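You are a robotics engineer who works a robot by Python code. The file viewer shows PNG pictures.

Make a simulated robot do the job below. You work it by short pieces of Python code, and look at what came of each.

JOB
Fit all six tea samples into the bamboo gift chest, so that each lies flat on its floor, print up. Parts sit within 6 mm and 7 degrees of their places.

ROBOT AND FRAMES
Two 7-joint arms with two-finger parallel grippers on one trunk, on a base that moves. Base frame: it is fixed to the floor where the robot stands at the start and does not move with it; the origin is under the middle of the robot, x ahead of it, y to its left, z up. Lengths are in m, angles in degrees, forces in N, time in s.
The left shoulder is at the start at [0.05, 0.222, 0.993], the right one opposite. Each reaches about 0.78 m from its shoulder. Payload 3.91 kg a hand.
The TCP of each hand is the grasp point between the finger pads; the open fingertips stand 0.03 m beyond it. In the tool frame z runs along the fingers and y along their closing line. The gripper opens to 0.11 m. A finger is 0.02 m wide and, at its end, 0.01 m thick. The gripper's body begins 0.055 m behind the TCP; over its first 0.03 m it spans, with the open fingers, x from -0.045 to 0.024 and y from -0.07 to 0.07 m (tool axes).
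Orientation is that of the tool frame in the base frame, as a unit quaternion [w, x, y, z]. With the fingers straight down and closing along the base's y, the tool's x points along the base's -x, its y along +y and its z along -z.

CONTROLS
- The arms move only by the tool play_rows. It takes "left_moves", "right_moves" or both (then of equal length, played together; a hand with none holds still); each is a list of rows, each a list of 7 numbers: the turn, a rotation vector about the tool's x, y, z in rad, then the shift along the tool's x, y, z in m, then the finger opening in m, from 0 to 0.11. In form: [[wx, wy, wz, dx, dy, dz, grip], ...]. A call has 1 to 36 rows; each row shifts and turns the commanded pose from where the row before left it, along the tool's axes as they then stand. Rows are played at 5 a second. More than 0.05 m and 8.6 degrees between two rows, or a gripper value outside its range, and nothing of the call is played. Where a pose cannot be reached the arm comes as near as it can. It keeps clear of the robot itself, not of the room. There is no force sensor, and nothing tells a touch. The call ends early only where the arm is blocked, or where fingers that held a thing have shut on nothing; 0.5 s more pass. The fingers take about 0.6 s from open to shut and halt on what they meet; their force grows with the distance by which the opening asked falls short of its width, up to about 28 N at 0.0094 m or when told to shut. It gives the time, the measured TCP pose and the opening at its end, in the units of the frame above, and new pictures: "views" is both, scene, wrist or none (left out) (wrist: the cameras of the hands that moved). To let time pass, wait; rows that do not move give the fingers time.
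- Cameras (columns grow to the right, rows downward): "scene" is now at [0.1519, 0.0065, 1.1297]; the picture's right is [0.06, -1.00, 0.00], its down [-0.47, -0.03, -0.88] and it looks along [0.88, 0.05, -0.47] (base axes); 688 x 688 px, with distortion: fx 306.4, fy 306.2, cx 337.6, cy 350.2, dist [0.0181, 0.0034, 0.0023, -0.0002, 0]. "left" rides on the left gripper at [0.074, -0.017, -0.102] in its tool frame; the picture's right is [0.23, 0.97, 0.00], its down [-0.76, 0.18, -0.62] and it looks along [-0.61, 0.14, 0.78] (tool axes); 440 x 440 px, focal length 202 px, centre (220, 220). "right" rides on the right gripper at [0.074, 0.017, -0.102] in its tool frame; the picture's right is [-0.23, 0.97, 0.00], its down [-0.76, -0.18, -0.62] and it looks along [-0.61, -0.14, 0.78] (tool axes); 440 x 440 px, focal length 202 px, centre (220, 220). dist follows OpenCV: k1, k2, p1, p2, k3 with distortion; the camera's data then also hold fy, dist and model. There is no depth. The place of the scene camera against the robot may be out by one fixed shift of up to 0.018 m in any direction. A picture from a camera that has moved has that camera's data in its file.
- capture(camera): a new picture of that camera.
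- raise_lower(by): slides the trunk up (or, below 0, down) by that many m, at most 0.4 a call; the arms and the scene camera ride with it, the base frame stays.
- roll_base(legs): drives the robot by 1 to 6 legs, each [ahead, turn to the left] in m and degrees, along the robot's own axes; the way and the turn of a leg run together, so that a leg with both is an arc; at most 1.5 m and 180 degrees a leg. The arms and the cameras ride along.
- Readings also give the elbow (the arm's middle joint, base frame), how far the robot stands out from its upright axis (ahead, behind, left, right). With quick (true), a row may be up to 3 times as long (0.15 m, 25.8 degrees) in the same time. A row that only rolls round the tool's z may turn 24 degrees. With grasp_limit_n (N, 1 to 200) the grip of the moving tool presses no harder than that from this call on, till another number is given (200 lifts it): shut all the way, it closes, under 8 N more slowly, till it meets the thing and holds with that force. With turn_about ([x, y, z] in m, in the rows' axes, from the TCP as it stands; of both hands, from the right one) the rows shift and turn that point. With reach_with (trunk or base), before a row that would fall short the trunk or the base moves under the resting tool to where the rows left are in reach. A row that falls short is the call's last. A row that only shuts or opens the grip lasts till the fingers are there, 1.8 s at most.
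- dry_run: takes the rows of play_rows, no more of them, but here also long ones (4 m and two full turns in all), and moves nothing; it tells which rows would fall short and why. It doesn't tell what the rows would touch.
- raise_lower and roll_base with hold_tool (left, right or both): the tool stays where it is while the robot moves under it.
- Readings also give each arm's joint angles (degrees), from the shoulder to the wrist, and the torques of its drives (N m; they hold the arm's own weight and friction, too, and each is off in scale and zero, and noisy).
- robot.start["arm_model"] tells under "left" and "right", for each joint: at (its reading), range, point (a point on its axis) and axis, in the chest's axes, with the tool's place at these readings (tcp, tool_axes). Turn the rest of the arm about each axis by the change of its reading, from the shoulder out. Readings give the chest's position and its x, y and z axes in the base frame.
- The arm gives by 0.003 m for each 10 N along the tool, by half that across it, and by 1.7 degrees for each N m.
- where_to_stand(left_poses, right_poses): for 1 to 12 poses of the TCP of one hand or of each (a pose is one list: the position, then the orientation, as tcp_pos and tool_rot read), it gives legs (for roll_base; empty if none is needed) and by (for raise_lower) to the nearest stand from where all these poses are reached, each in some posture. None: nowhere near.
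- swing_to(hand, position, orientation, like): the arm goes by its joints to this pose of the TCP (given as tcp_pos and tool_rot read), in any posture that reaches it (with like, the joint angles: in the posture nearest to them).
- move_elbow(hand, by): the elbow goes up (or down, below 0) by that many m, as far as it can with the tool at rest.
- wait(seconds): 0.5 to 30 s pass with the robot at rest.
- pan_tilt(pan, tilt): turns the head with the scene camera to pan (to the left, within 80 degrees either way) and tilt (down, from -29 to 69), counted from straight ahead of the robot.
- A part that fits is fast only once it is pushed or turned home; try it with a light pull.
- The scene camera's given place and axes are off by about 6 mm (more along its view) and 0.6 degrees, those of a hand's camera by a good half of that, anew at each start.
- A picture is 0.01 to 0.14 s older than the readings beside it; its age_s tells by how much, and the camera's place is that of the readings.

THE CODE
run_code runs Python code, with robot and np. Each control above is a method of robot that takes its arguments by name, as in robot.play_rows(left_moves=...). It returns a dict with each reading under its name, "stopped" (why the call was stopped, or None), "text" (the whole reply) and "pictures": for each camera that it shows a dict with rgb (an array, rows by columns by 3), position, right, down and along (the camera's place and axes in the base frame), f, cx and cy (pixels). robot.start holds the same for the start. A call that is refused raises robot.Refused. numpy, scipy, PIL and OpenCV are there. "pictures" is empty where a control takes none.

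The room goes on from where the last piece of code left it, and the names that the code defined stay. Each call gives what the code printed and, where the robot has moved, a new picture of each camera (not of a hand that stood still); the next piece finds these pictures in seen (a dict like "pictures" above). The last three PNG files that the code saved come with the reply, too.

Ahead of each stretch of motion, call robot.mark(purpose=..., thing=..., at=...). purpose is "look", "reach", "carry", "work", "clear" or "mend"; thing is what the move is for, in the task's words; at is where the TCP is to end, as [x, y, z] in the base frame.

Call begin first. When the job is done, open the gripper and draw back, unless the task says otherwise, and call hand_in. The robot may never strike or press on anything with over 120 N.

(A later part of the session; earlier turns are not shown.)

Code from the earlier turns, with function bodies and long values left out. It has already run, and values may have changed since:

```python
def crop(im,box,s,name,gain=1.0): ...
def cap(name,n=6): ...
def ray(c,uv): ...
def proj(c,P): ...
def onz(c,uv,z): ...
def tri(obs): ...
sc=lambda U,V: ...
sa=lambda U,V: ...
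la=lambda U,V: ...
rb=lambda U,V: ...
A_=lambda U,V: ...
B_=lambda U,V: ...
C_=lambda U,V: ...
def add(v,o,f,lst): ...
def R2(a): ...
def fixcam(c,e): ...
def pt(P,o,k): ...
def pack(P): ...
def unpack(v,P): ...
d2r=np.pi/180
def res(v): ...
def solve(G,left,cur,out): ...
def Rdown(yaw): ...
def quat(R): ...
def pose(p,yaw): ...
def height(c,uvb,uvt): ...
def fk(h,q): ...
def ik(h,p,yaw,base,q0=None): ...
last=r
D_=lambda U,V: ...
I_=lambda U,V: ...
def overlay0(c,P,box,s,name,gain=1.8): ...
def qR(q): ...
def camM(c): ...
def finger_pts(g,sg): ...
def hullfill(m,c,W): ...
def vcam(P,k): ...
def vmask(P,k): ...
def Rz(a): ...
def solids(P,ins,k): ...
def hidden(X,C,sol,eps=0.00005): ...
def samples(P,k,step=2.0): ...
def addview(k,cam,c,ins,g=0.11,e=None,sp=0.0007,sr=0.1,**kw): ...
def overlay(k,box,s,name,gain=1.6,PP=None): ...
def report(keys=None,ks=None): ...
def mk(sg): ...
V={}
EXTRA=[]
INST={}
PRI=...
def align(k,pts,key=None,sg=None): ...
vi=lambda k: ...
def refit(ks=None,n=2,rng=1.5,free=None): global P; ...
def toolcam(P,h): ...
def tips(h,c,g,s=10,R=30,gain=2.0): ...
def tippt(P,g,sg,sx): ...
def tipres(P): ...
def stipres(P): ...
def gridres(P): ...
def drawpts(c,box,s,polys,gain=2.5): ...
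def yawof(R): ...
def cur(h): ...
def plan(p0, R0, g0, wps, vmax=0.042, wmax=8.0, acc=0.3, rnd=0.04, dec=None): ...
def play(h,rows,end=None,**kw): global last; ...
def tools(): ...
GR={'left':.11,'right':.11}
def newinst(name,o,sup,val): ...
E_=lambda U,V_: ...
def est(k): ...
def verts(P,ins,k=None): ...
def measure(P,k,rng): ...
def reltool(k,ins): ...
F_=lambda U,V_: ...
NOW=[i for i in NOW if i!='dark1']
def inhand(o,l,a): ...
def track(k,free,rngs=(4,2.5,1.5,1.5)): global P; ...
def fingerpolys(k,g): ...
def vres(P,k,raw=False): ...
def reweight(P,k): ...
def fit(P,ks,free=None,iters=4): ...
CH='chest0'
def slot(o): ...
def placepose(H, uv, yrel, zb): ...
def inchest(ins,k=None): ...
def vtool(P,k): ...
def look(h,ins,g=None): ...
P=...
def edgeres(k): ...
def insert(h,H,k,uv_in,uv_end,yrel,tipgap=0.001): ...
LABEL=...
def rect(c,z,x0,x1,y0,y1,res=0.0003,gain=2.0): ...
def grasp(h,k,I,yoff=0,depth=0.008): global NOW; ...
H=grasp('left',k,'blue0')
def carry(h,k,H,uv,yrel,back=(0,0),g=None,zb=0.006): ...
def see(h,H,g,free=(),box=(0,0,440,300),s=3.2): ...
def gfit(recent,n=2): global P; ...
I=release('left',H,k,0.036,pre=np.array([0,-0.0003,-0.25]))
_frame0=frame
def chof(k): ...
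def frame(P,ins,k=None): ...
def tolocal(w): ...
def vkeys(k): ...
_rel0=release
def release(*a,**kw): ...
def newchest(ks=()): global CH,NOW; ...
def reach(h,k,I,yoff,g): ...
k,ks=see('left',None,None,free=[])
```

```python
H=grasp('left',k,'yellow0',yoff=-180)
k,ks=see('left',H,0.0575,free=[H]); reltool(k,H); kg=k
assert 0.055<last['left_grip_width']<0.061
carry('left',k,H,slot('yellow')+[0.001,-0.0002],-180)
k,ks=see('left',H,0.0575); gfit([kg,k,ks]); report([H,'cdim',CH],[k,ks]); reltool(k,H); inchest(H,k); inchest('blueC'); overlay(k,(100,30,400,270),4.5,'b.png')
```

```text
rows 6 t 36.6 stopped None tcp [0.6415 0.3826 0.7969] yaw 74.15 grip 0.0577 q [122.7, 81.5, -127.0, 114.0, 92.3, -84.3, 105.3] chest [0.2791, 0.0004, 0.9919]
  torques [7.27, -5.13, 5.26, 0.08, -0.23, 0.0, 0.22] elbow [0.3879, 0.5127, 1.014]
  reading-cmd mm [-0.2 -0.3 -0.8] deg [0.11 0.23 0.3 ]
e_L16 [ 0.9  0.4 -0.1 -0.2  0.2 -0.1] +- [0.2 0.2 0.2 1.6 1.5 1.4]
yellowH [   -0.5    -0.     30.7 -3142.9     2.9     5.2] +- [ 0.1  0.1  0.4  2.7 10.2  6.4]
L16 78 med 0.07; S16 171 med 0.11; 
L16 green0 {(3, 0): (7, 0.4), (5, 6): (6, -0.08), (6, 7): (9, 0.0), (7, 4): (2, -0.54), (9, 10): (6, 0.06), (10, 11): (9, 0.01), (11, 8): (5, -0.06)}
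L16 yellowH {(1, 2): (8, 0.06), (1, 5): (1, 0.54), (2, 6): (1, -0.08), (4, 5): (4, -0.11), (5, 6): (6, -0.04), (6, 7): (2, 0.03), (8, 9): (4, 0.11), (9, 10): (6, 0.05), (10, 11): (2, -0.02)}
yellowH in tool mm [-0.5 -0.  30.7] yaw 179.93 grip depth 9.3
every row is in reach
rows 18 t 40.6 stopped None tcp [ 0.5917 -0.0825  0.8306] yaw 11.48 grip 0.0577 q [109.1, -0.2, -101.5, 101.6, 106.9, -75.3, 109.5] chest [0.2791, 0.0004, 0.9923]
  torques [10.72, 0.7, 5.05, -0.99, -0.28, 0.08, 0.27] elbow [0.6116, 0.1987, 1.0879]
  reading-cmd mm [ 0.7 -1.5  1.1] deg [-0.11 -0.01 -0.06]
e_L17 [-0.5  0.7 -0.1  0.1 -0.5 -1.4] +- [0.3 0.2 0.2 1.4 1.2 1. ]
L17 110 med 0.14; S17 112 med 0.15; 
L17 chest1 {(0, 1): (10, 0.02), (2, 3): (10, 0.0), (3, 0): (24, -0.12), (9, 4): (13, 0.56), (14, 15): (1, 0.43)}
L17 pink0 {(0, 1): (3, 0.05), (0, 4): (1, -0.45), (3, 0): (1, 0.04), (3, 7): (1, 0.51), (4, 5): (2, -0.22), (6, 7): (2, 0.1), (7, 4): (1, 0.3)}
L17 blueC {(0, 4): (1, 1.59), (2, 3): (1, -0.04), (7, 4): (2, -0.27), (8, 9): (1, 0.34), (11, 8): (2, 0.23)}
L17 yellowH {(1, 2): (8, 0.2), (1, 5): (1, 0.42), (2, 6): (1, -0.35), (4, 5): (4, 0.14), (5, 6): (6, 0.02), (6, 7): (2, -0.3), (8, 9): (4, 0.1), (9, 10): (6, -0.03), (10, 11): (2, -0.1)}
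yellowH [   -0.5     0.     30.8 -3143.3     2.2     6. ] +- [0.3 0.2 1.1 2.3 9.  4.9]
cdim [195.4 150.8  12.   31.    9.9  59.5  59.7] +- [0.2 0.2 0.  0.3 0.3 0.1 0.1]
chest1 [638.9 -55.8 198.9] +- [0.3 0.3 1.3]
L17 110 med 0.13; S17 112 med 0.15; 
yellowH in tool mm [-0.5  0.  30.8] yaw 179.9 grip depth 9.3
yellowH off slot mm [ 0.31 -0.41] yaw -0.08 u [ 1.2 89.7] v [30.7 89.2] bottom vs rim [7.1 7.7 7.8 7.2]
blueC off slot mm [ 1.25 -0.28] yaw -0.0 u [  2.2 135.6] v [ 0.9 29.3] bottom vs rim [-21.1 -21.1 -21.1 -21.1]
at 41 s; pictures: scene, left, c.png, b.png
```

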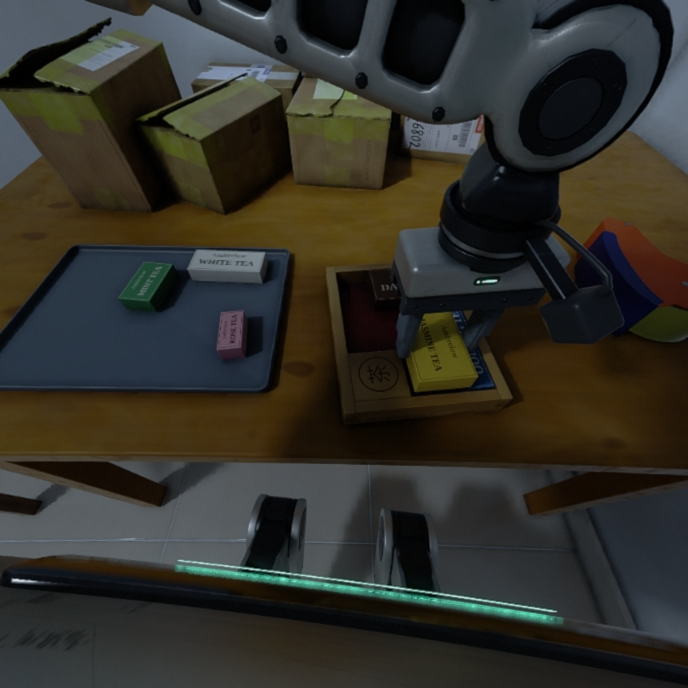

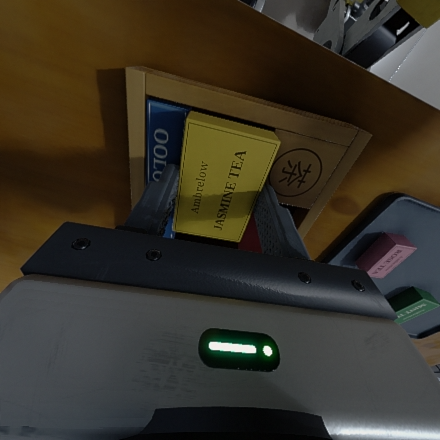

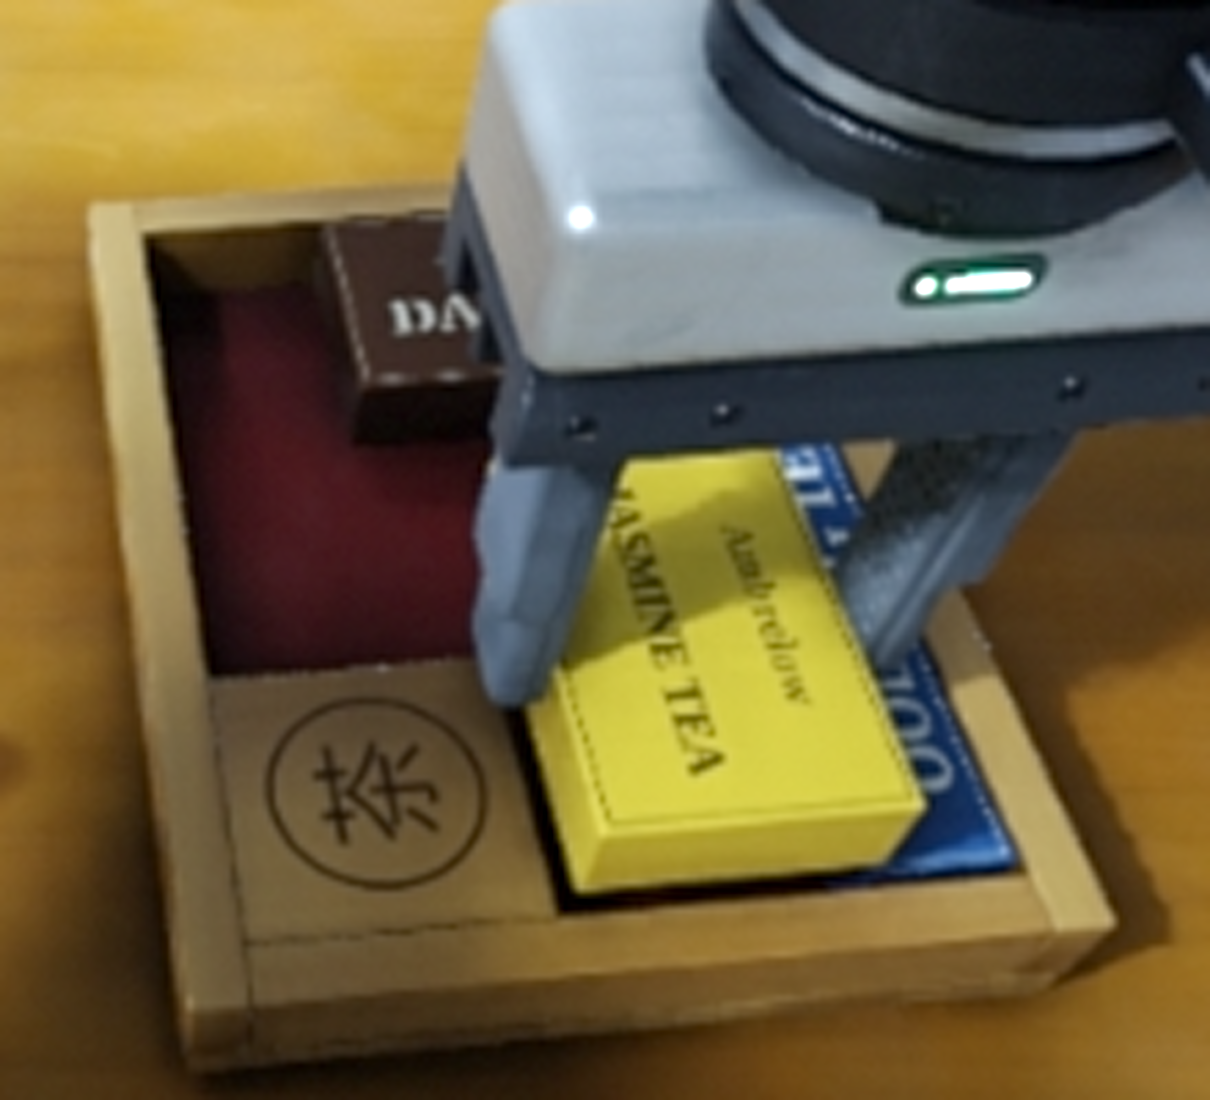

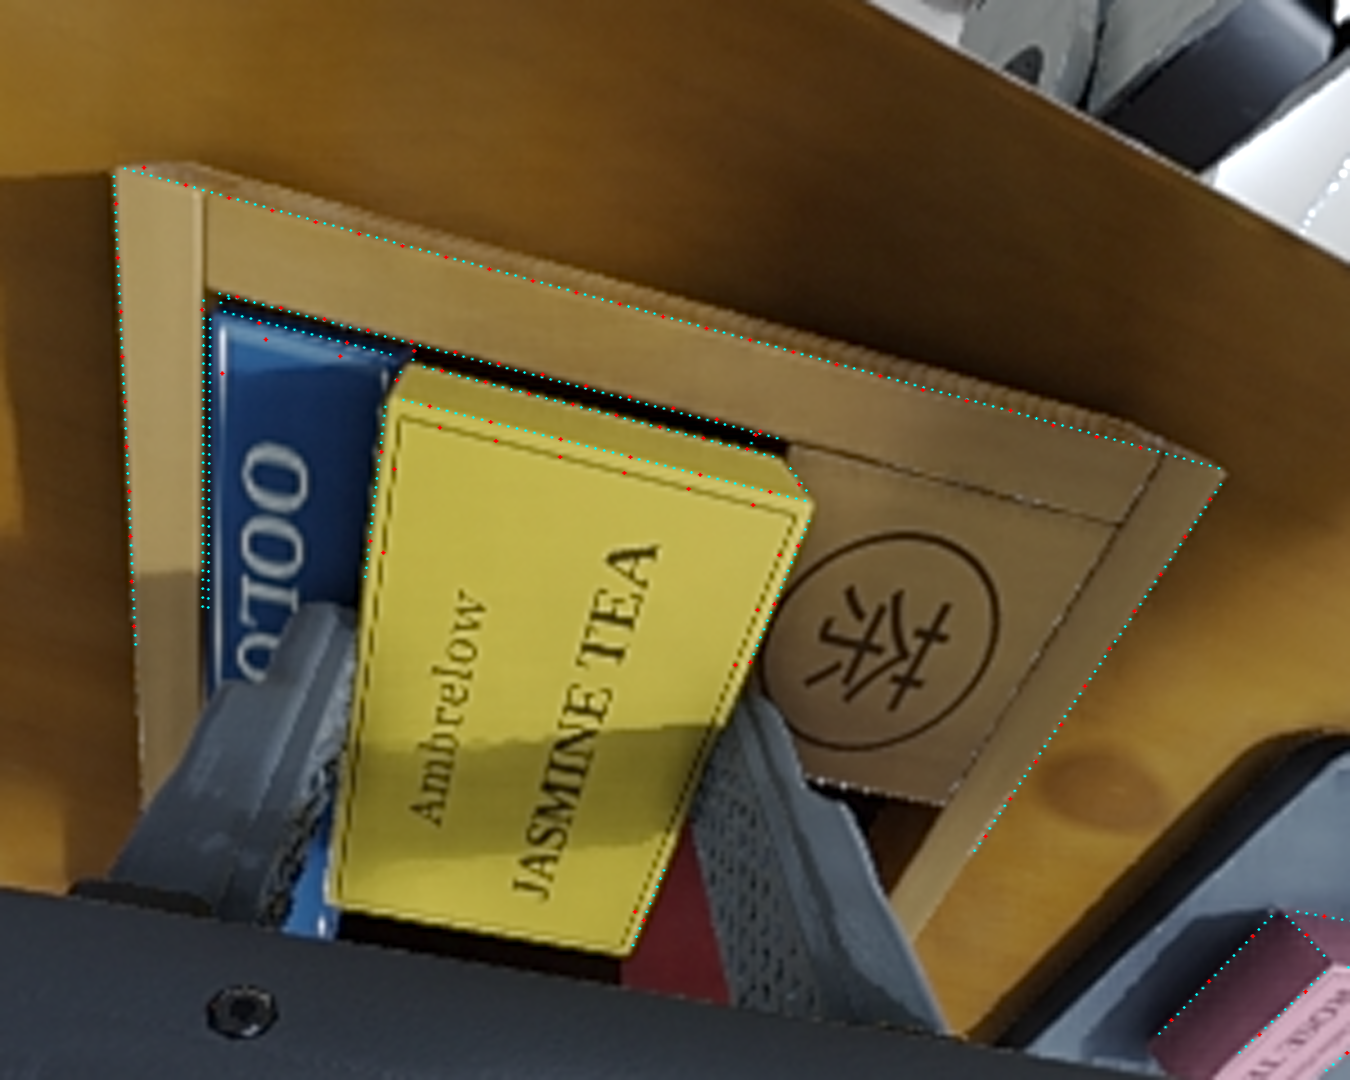

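```python
insert('left',H,k,slot('yellow')+[0.0008,-0.0003],slot('yellow')+[-0.0008,-0.0011],-180,tipgap=0.0009)
k,ks=see('left',H,0.0575,box=(100,30,400,270),s=4.5); inchest(H,k)
```

```text
rows 5 t 42.0 stopped None tcp [ 0.59  -0.083  0.812] yaw 11.48 grip 0.0577 q [108.1, -1.0, -104.0, 102.0, 105.4, -72.7, 110.2] chest [0.2771, -0.0, 0.994]
  torques [10.61, 0.61, 5.01, -1.78, -0.24, 0.03, 0.14] elbow [0.6152, 0.1944, 1.0814]
  reading-cmd mm [ 0.7 -0.8 -0.6] deg [ 0.1   0.03 -0.01]
e_L18 [ 0.5 -0.2 -0.3  0.9 -0.1  0.2] +- [0.3 0.2 0.1 1.5 1.2 0.9]
L18 94 med 0.12; S18 90 med 0.16; 
L18 chest1 {(0, 1): (11, -0.05), (2, 3): (10, -0.05), (3, 0): (27, 0.01), (4, 5): (1, 0.61), (9, 4): (5, 0.63)}
L18 pink0 {(0, 1): (2, -0.56), (0, 4): (1, -0.43), (3, 0): (1, 0.27), (3, 7): (1, 0.49), (4, 5): (1, -0.34), (6, 7): (1, 0.22), (7, 4): (1, 0.22)}
L18 blueC {(0, 4): (1, 1.61), (7, 4): (3, -0.34), (10, 11): (2, -0.23), (11, 8): (3, -0.18)}
L18 yellowH {(1, 5): (1, 0.43), (4, 5): (4, -0.02), (5, 6): (6, 0.14), (8, 9): (4, 0.04), (9, 10): (6, 0.04), (10, 11): (2, -0.01)}
yellowH off slot mm [-1.04 -0.65] yaw -0.0 u [-0.1 88.3] v [30.6 88.9] bottom vs rim [-11.  -10.5 -10.4 -11. ]
at 42 s; pictures: scene, left, b.png, c.png
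```

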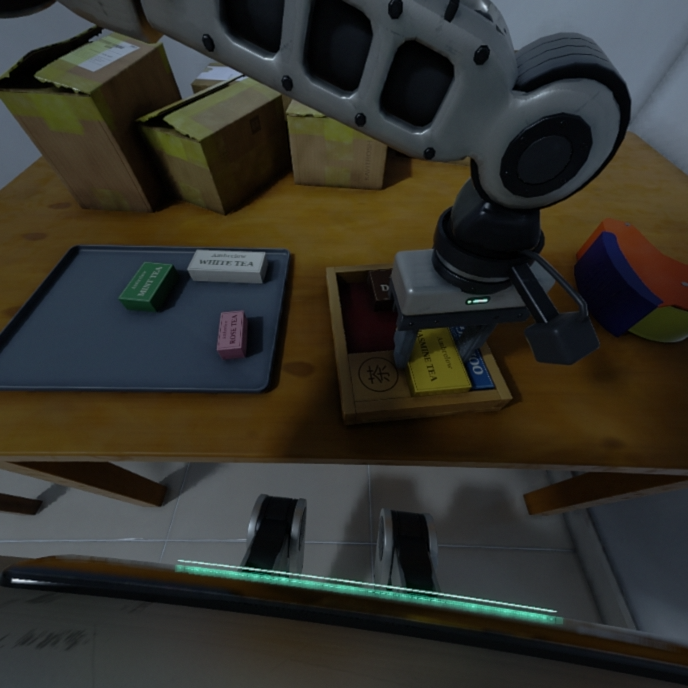

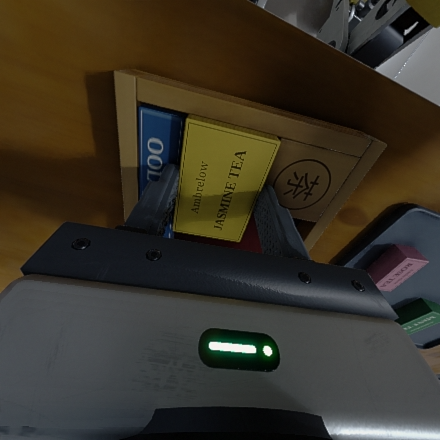

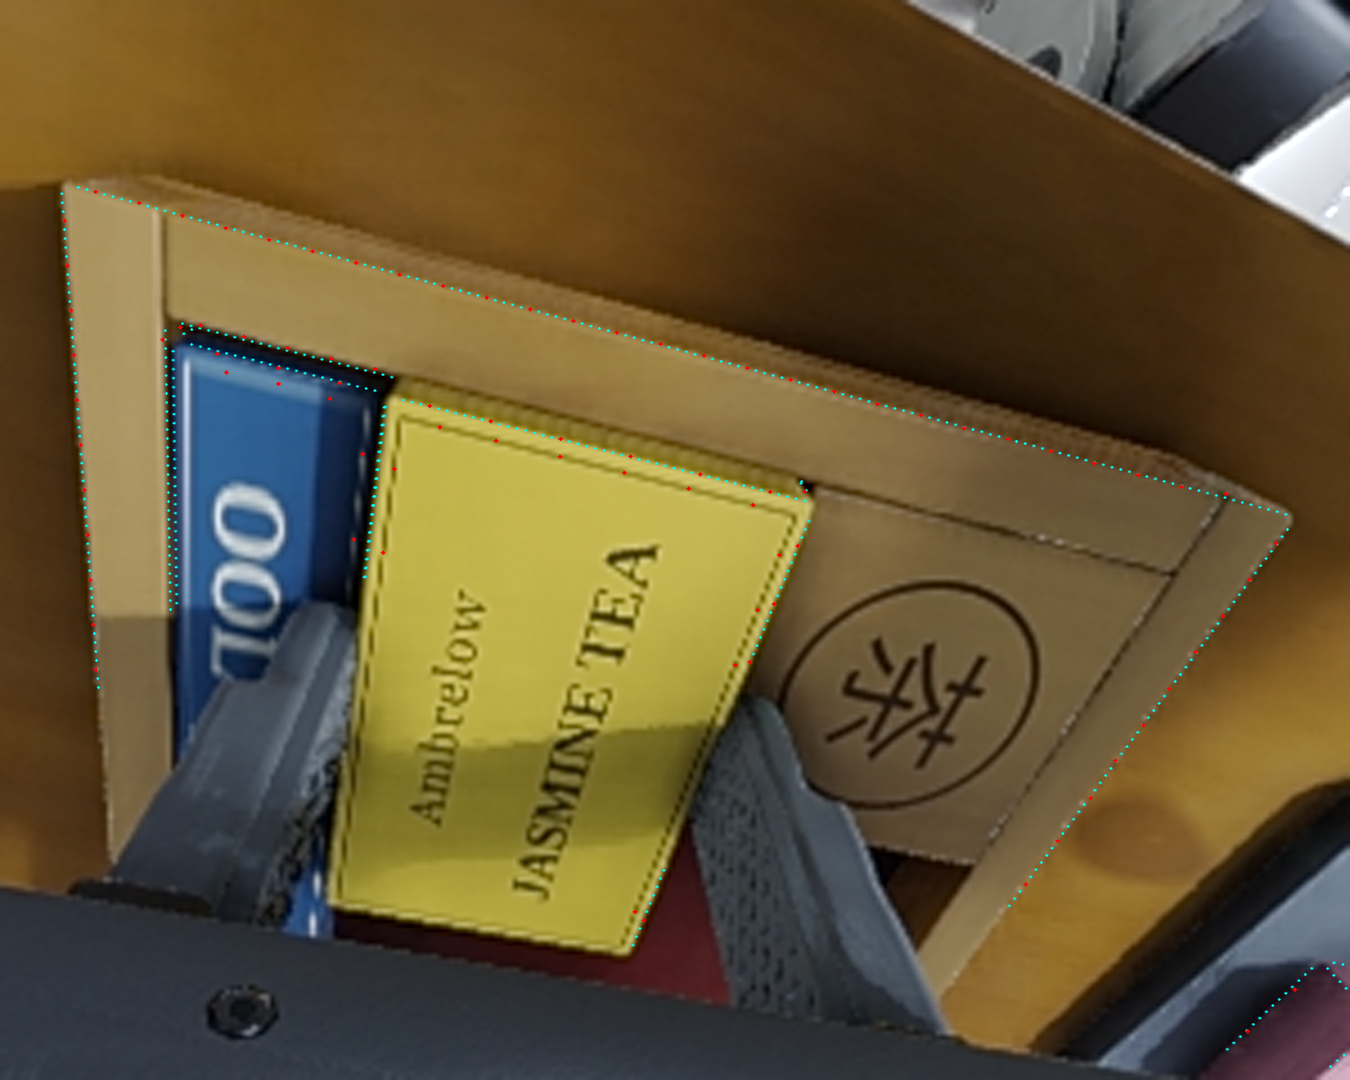

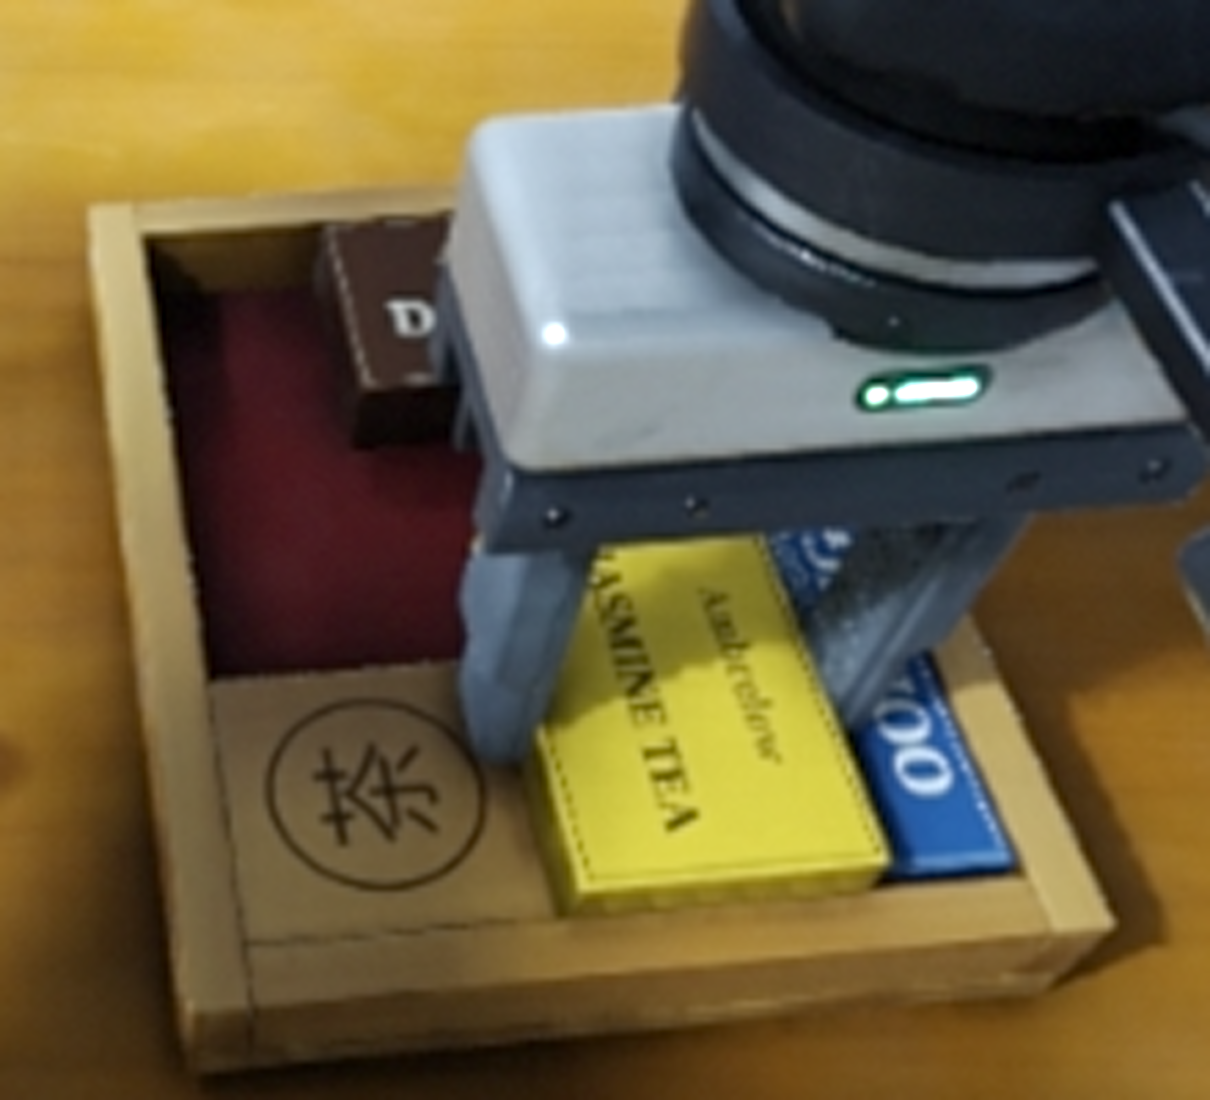

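```python
I=release('left',H,k,0.066)
newchest()
k,ks=see('left',None,None,free=[I],box=(100,30,400,270),s=4.5); inchest(I)
import shutil; shutil.copy('b.png','a.png')
assert len(V[k]['M'][I][0])>8 and np.median(np.abs(vres(P,k,True)))<0.3
reach('left',k,'white0',-180,0.058); kr=k
k,ks=see('left',None,None); gfit([kr,k,ks]); reltool(k,'white0')
for i in NOW:
    if i[-1]=='C': inchest(i)
report([CH,'cdim','grid','d_white','i_white'],[k,ks]); overlay(k,(0,0,440,300),3.2,'b.png')
```

```text
rows 1 t 42.6 stopped None tcp [ 0.5901 -0.0831  0.812 ] yaw 11.48 grip 0.0659 q [108.1, -1.1, -104.0, 101.9, 105.5, -72.8, 110.2] chest [0.2771, -0.0, 0.994]
  torques [11.01, 0.99, 5.02, -0.88, -0.17, 0.02, 0.23] elbow [0.6116, 0.1947, 1.0817]
e_L19 [ 0.3 -0.3 -0.3  0.8  0.6  0.2] +- [0.2 0.2 0.1 1.4 1.2 0.9]
yellowC [  -53.5   -15.7 -3140.3] +- [0.1 0.1 3.1]
L19 105 med 0.11; S19 88 med 0.13; 
L19 chest2 {(0, 1): (10, -0.02), (2, 3): (10, -0.12), (3, 0): (27, 0.02), (4, 5): (1, 0.64), (8, 9): (4, 0.66), (9, 4): (7, 0.53)}
L19 pink0 {(0, 1): (2, -0.49), (0, 4): (1, -0.5), (3, 0): (1, 0.13), (3, 7): (1, 0.47), (4, 5): (1, -0.34), (6, 7): (1, 0.38), (7, 4): (1, 0.21)}
L19 blueC {(7, 4): (3, -0.35), (8, 9): (1, 0.64), (10, 11): (4, -0.15), (11, 8): (3, 0.11)}
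L19 yellowC {(4, 5): (5, 0.06), (7, 4): (4, 0.02), (8, 9): (5, -0.04), (9, 10): (4, 0.04), (10, 11): (5, 0.16), (11, 8): (4, -0.14)}
yellowC off slot mm [-1.04 -0.73] yaw 0.08 u [-0.1 88.4] v [30.4 88.9] bottom vs rim [-21.1 -21.1 -21.1 -21.1]
every row is in reach
rows 14 t 45.8 stopped None tcp [0.737  0.1965 0.8261] yaw 92.27 grip 0.0598 q [114.4, 41.8, -118.4, 99.6, 106.1, -76.0, 144.0] chest [0.2784, -0.0009, 0.9923]
  torques [12.31, -2.69, 5.13, -1.28, -0.26, 0.05, 0.27] elbow [0.5443, 0.4058, 1.0817]
  reading-cmd mm [ 1.4 -0.  -1.6] deg [ 0.08 -0.08 -0.07]
e_L20 [-0.6  0.2 -0.  -0.5 -0.1 -0.3] +- [0.2 0.3 0.2 1.5 1.2 0.9]
L20 84 med 0.17; S20 145 med 0.11; 
L20 white0 {(1, 2): (5, 0.36), (4, 5): (8, -0.09), (5, 6): (4, 0.25), (6, 7): (8, 0.18), (7, 4): (2, -0.05), (8, 9): (8, 0.04), (9, 10): (4, -0.16), (10, 11): (8, -0.12)}
L20 pink0 {(0, 1): (6, 0.02), (0, 4): (1, 0.22), (1, 2): (3, -0.17), (1, 5): (1, 0.26), (2, 6): (1, -0.8), (4, 5): (4, -0.14), (5, 6): (2, -0.27), (6, 7): (4, -0.14), (7, 4): (2, -0.09), (8, 9): (5, -0.26), (9, 10): (2, -0.92), (10, 11): (4, -0.2), (11, 8): (2, -0.19)}
white0 in tool mm [-0.3  0.4 62. ] yaw -179.8 grip depth -21.8
darkC off slot mm [0.82 0.49] yaw -0.02 u [137. 195.] v [  1.6 105.1] bottom vs rim [-21.1 -21.1 -21.1 -21.1]
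blueC off slot mm [ 1.43 -0.28] yaw 0.03 u [  2.4 135.8] v [ 0.9 29.3] bottom vs rim [-21.1 -21.1 -21.1 -21.1]
yellowC off slot mm [-1.05 -0.74] yaw 0.1 u [-0.1 88.4] v [30.4 88.9] bottom vs rim [-21.1 -21.1 -21.1 -21.1]
chest2 [639.2 -56.  198.9] +- [0.3 0.3 1.6]
cdim [195.3 150.8  12.   31.1  10.   59.5  59.7] +- [0.2 0.2 0.  0.3 0.3 0.1 0.1]
grid [15.   1.7] +- [0.  0.2]
d_white [103.4  43.4] +- [0.2 0.1]
i_white [2.  2.1] +- [0.1 0.1]
L20 85 med 0.09; S20 147 med 0.11;
at 46 s; pictures: scene, left, a.png, c.png, b.png
```

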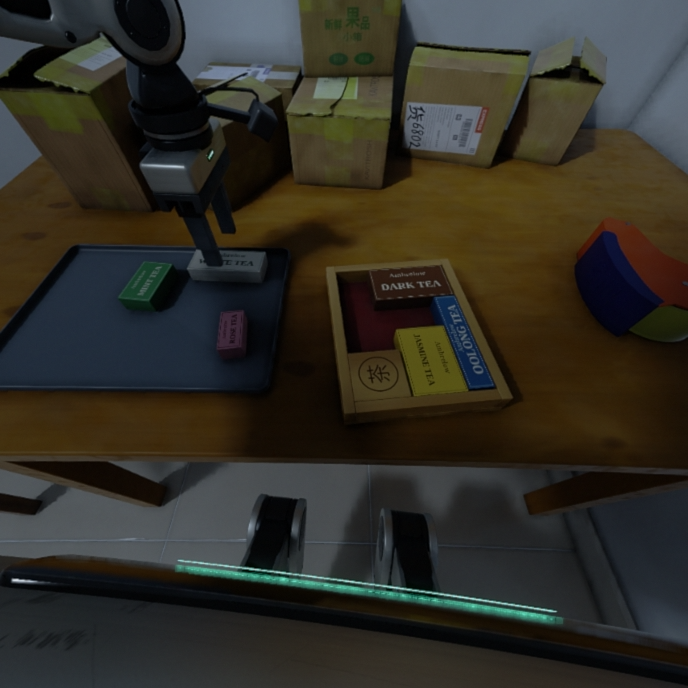

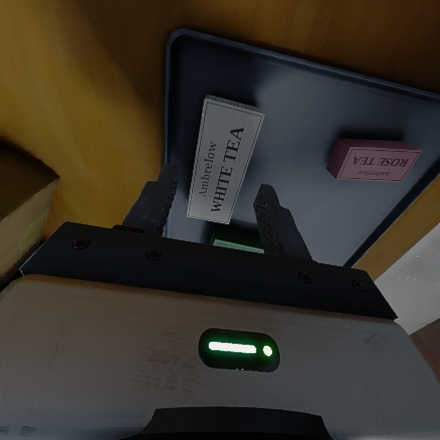

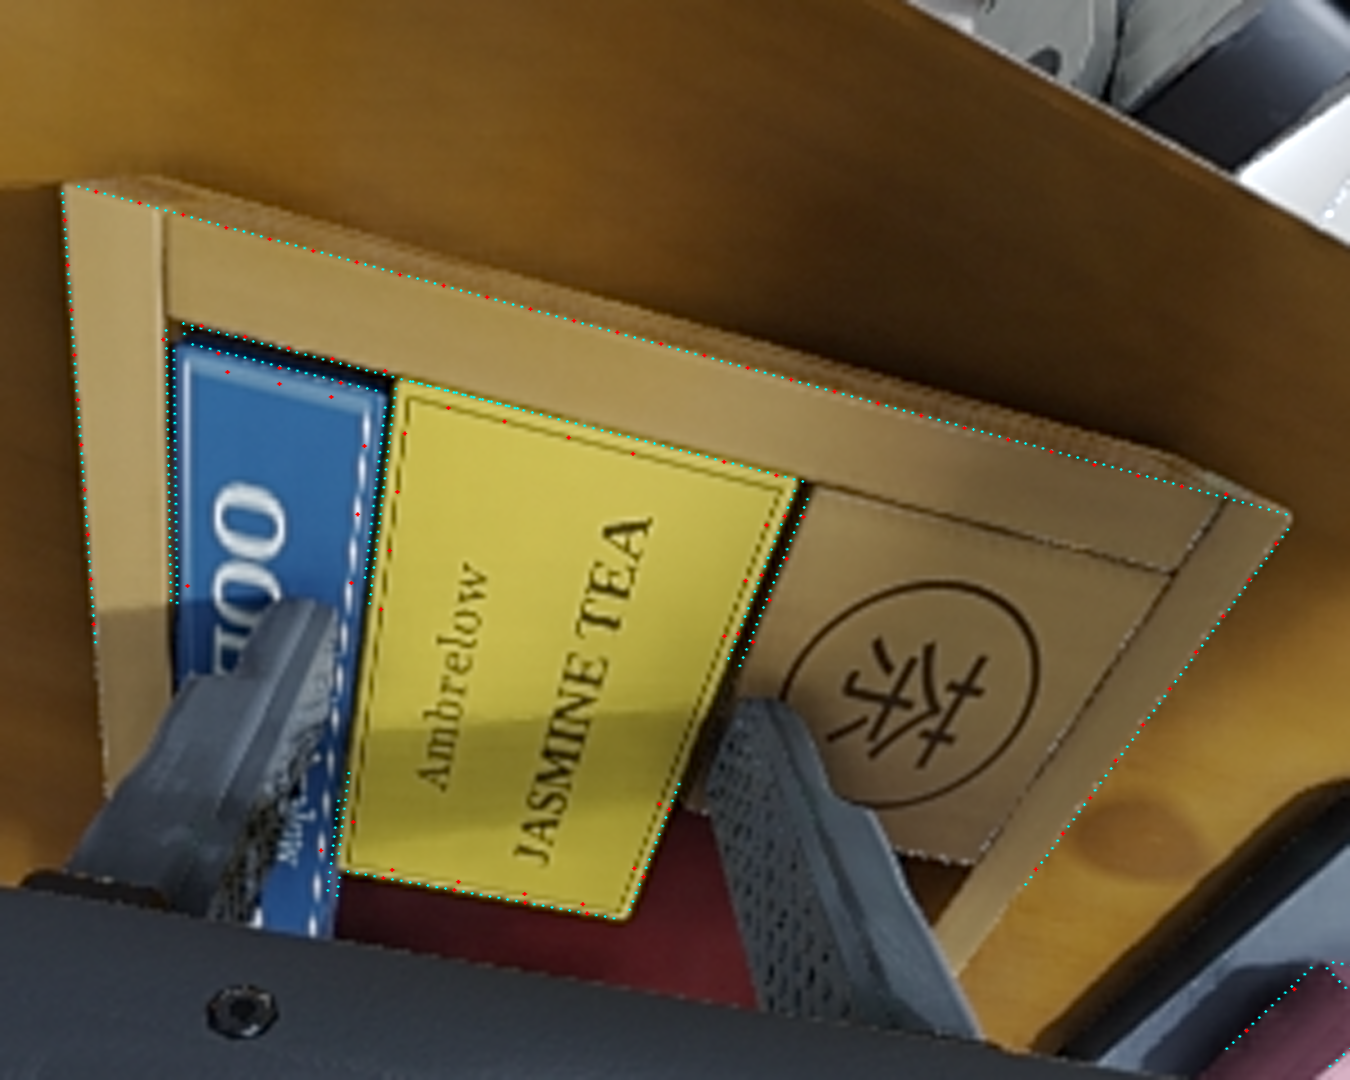

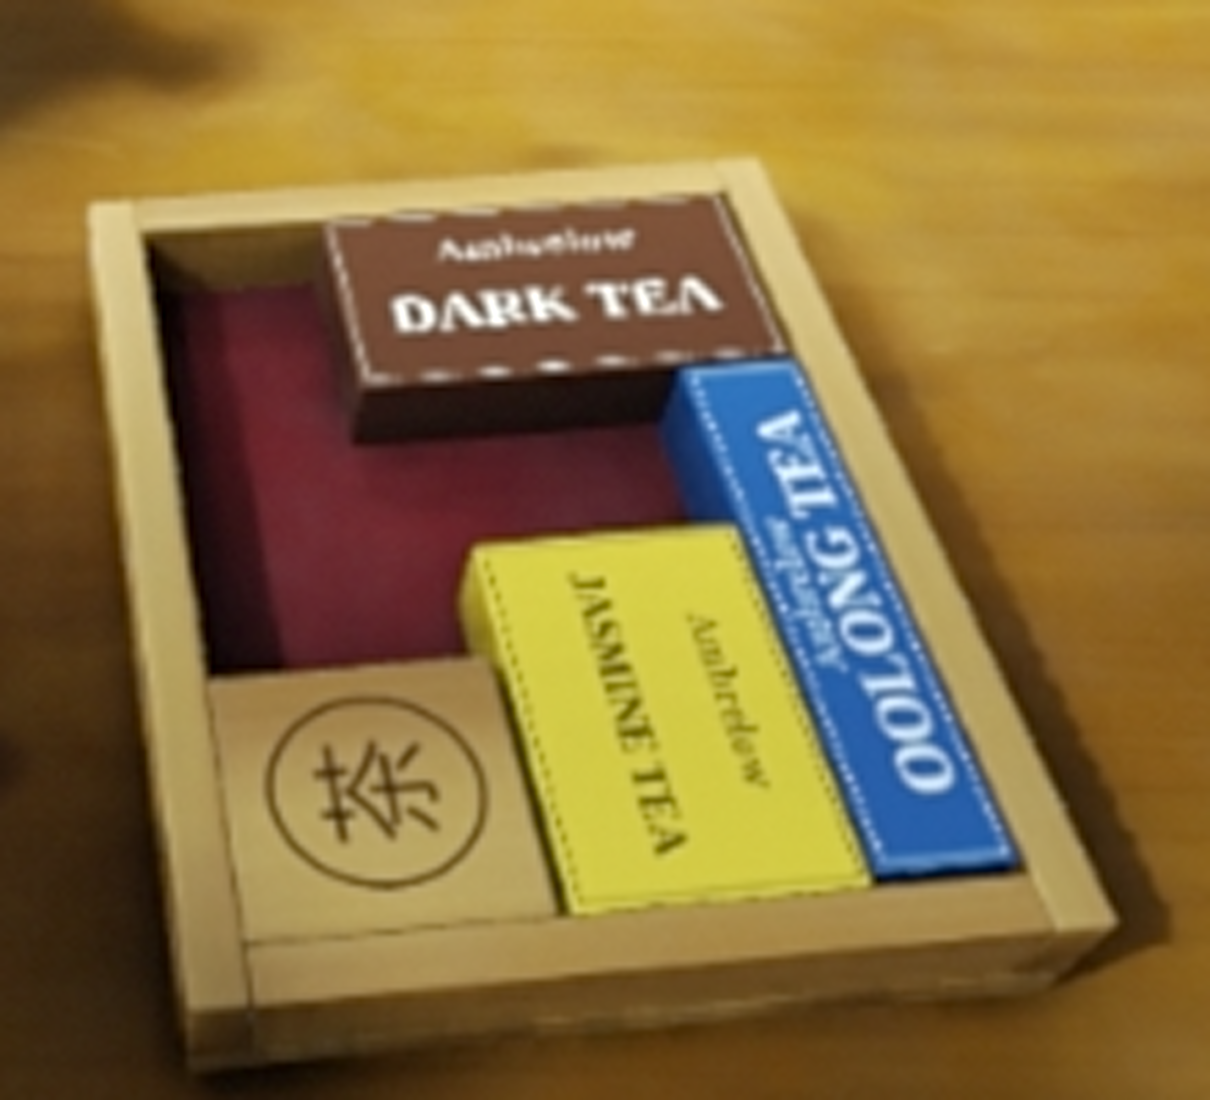

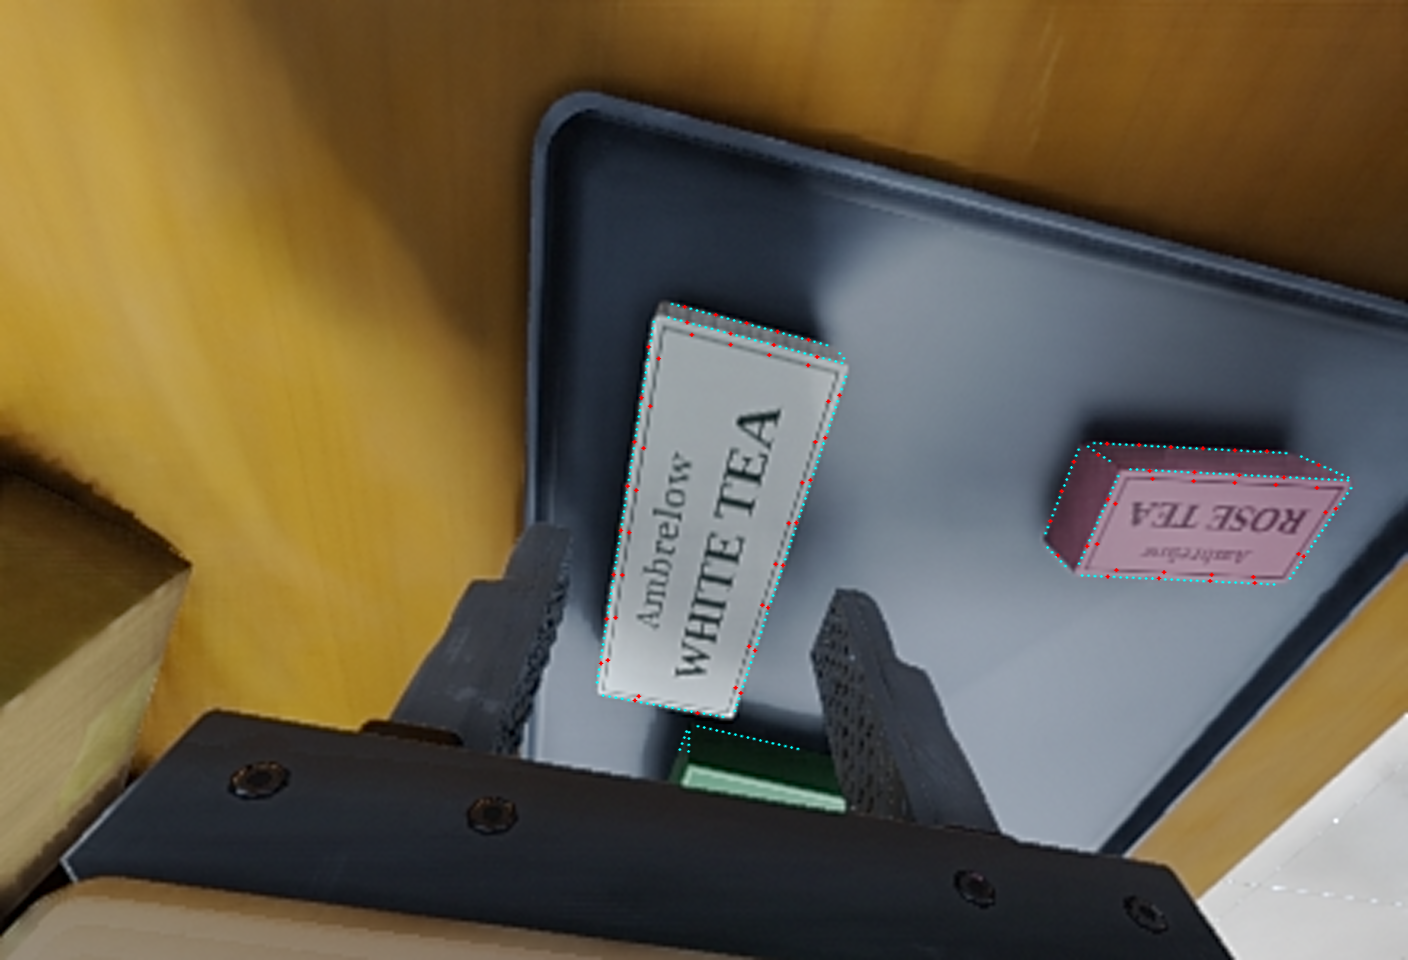

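```python
H=grasp('left',k,'white0',yoff=-180,depth=0.0075)
k,ks=see('left',H,0.0425,free=[H]); reltool(k,H); kg=k
assert 0.040<last['left_grip_width']<0.046
carry('left',k,H,slot('white')+[-0.0015,0.0],-180,zb=0.005)
k,ks=see('left',H,0.0425); gfit([kg,k,ks]); report([H,'cdim',CH],[k,ks]); reltool(k,H); inchest(H,k); inchest('darkC'); overlay(k,(30,0,400,270),3.8,'b.png'); edgeres(k); overlay(ks,(310,230,450,370),8,'c.png',2.3)
```

```text
rows 6 t 48.0 stopped None tcp [0.7382 0.1966 0.7968] yaw 92.75 grip 0.0428 q [112.1, 41.1, -120.9, 99.8, 104.1, -71.9, 145.0] chest [0.2784, -0.0009, 0.9921]
  torques [12.45, -2.05, 5.0, -0.88, -0.2, -0.02, 0.21] elbow [0.5505, 0.4024, 1.074]
  reading-cmd mm [ 2.6  0.3 -1.5] deg [ 0.   -0.16  0.29]
e_L21 [-1.  -1.1  0.3  0.6 -0.8 -1. ] +- [0.4 0.3 0.5 1.6 1.6 1.6]
whiteH [   -0.4    -0.1    32.6 -3143.1     2.3     2.8] +- [ 0.1  0.2  0.5  2.6 11.   6.8]
L21 68 med 0.11; S21 144 med 0.11; 
L21 pink0 {(0, 1): (7, 0.24), (1, 2): (3, 0.19), (2, 6): (1, -0.6), (4, 5): (4, -0.14), (5, 6): (2, -0.02), (6, 7): (5, -0.19), (7, 4): (1, -0.39), (8, 9): (4, -0.01), (9, 10): (2, -0.12), (10, 11): (5, 0.01), (11, 8): (1, 0.01)}
L21 whiteH {(1, 2): (6, 0.08), (1, 5): (1, 0.27), (4, 5): (5, -0.26), (5, 6): (5, 0.04), (6, 7): (3, 0.1), (8, 9): (5, 0.16), (9, 10): (5, -0.02), (10, 11): (3, -0.11)}
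whiteH in tool mm [-0.4 -0.1 32.6] yaw 179.92 grip depth 7.6
every row is in reach
rows 16 t 51.7 stopped None tcp [0.6713 0.005  0.8296] yaw 11.36 grip 0.0428 q [108.0, 15.5, -105.2, 100.5, 105.7, -77.2, 92.6] chest [0.2776, -0.0008, 0.9918]
  torques [12.64, -0.07, 5.4, -0.91, -0.22, 0.05, 0.28] elbow [0.608, 0.2821, 1.0755]
  reading-cmd mm [ 0.2  0.9 -0.6] deg [-0.01  0.11 -0.11]
e_L22 [ 0.8 -1.1  0.3  1.2 -1.9 -1.5] +- [0.1 0.2 0.1 1.2 0.5 0.8]
L22 204 med 0.18; S22 111 med 0.11; 
L22 chest2 {(0, 1): (15, -0.23), (1, 2): (1, 0.19), (2, 3): (19, -0.2), (4, 5): (1, 0.01), (6, 7): (5, 0.42), (7, 8): (1, -1.23), (8, 9): (2, 0.74), (12, 13): (5, 0.08)}
L22 green0 {(0, 1): (5, 0.65), (4, 5): (2, 0.15)}
L22 pink0 {(0, 1): (6, 0.15), (1, 5): (1, 0.03), (3, 0): (1, -0.46), (3, 7): (1, 0.73), (4, 5): (5, -0.09), (5, 6): (1, 0.31), (6, 7): (4, -0.03), (8, 9): (5, -0.21), (9, 10): (1, 0.51), (10, 11): (3, 0.17), (11, 8): (1, -0.75)}
L22 darkC {(0, 1): (7, -0.11), (4, 5): (5, -0.1), (8, 9): (8, -0.65), (9, 10): (2, 0.31)}
L22 blueC {(2, 3): (6, -0.18), (2, 6): (1, 0.74), (6, 7): (4, 0.38), (8, 9): (9, 0.55), (9, 10): (2, 0.08), (10, 11): (9, -0.34)}
L22 yellowC {(0, 1): (5, -0.01), (4, 5): (6, 0.15), (7, 4): (6, -0.1), (8, 9): (6, -0.07), (10, 11): (4, 0.41), (11, 8): (6, -0.1)}
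L22 whiteH {(1, 2): (6, 0.19), (1, 5): (1, 0.34), (4, 5): (5, 0.14), (5, 6): (5, 0.06), (6, 7): (3, -0.18), (8, 9): (5, 0.14), (9, 10): (5, -0.02), (10, 11): (3, -0.1)}
whiteH [   -0.2    -0.1    32.5 -3143.4     1.6     3.1] +- [ 0.2  0.2  1.1  2.1 10.2  5.2]
cdim [195.4 150.8  12.   31.1  10.2  59.5  59.6] +- [0.2 0.2 0.  0.3 0.3 0.1 0.1]
chest2 [639.1 -56.1 199.7] +- [0.3 0.3 1.3]
L22 204 med 0.11; S22 114 med 0.11; 
whiteH in tool mm [-0.2 -0.1 32.5] yaw 179.89 grip depth 7.8
whiteH off slot mm [-2.78  0.9 ] yaw -0.16 u [ 88.1 191.6] v [107.  150.6] bottom vs rim [4.2 4.8 4.7 4.1]
darkC off slot mm [0.87 0.5 ] yaw -0.03 u [137.  195.1] v [  1.7 105.1] bottom vs rim [-20.9 -20.9 -20.9 -20.9]
L22 chest2 {(0, 1): (15, -0.07), (2, 3): (19, -0.16), (4, 5): (1, 0.17), (6, 7): (5, 0.36), (7, 8): (1, -0.8), (8, 9): (2, 0.51), (12, 13): (5, 0.04)}
L22 green0 {(0, 1): (5, 0.42), (4, 5): (2, -0.01)}
L22 pink0 {(0, 1): (5, 0.06), (1, 5): (1, -0.19), (3, 0): (1, 0.03), (3, 7): (1, 0.25), (4, 5): (5, -0.0), (5, 6): (1, 0.05), (6, 7): (4, -0.03), (8, 9): (5, -0.21), (9, 10): (1, 0.26), (10, 11): (3, 0.16), (11, 8): (1, -0.23)}
L22 darkC {(0, 1): (7, 0.16), (4, 5): (5, 0.26), (8, 9): (8, -0.23), (9, 10): (3, 0.19)}
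L22 blueC {(2, 3): (6, -0.07), (2, 6): (1, 0.69), (6, 7): (4, 0.61), (8, 9): (9, 0.19), (9, 10): (2, -0.02), (10, 11): (9, -0.12)}
L22 yellowC {(0, 1): (5, -0.02), (4, 5): (6, 0.15), (7, 4): (6, -0.05), (8, 9): (6, -0.05), (10, 11): (4, 0.24), (11, 8): (6, 0.03)}
L22 whiteH {(1, 2): (6, 0.11), (1, 5): (1, 0.41), (4, 5): (5, 0.06), (5, 6): (5, -0.01), (6, 7): (3, -0.1), (8, 9): (5, 0.06), (9, 10): (5, -0.02), (10, 11): (4, -0.08)}
at 52 s; pictures: scene, left, b.png, c.png
```

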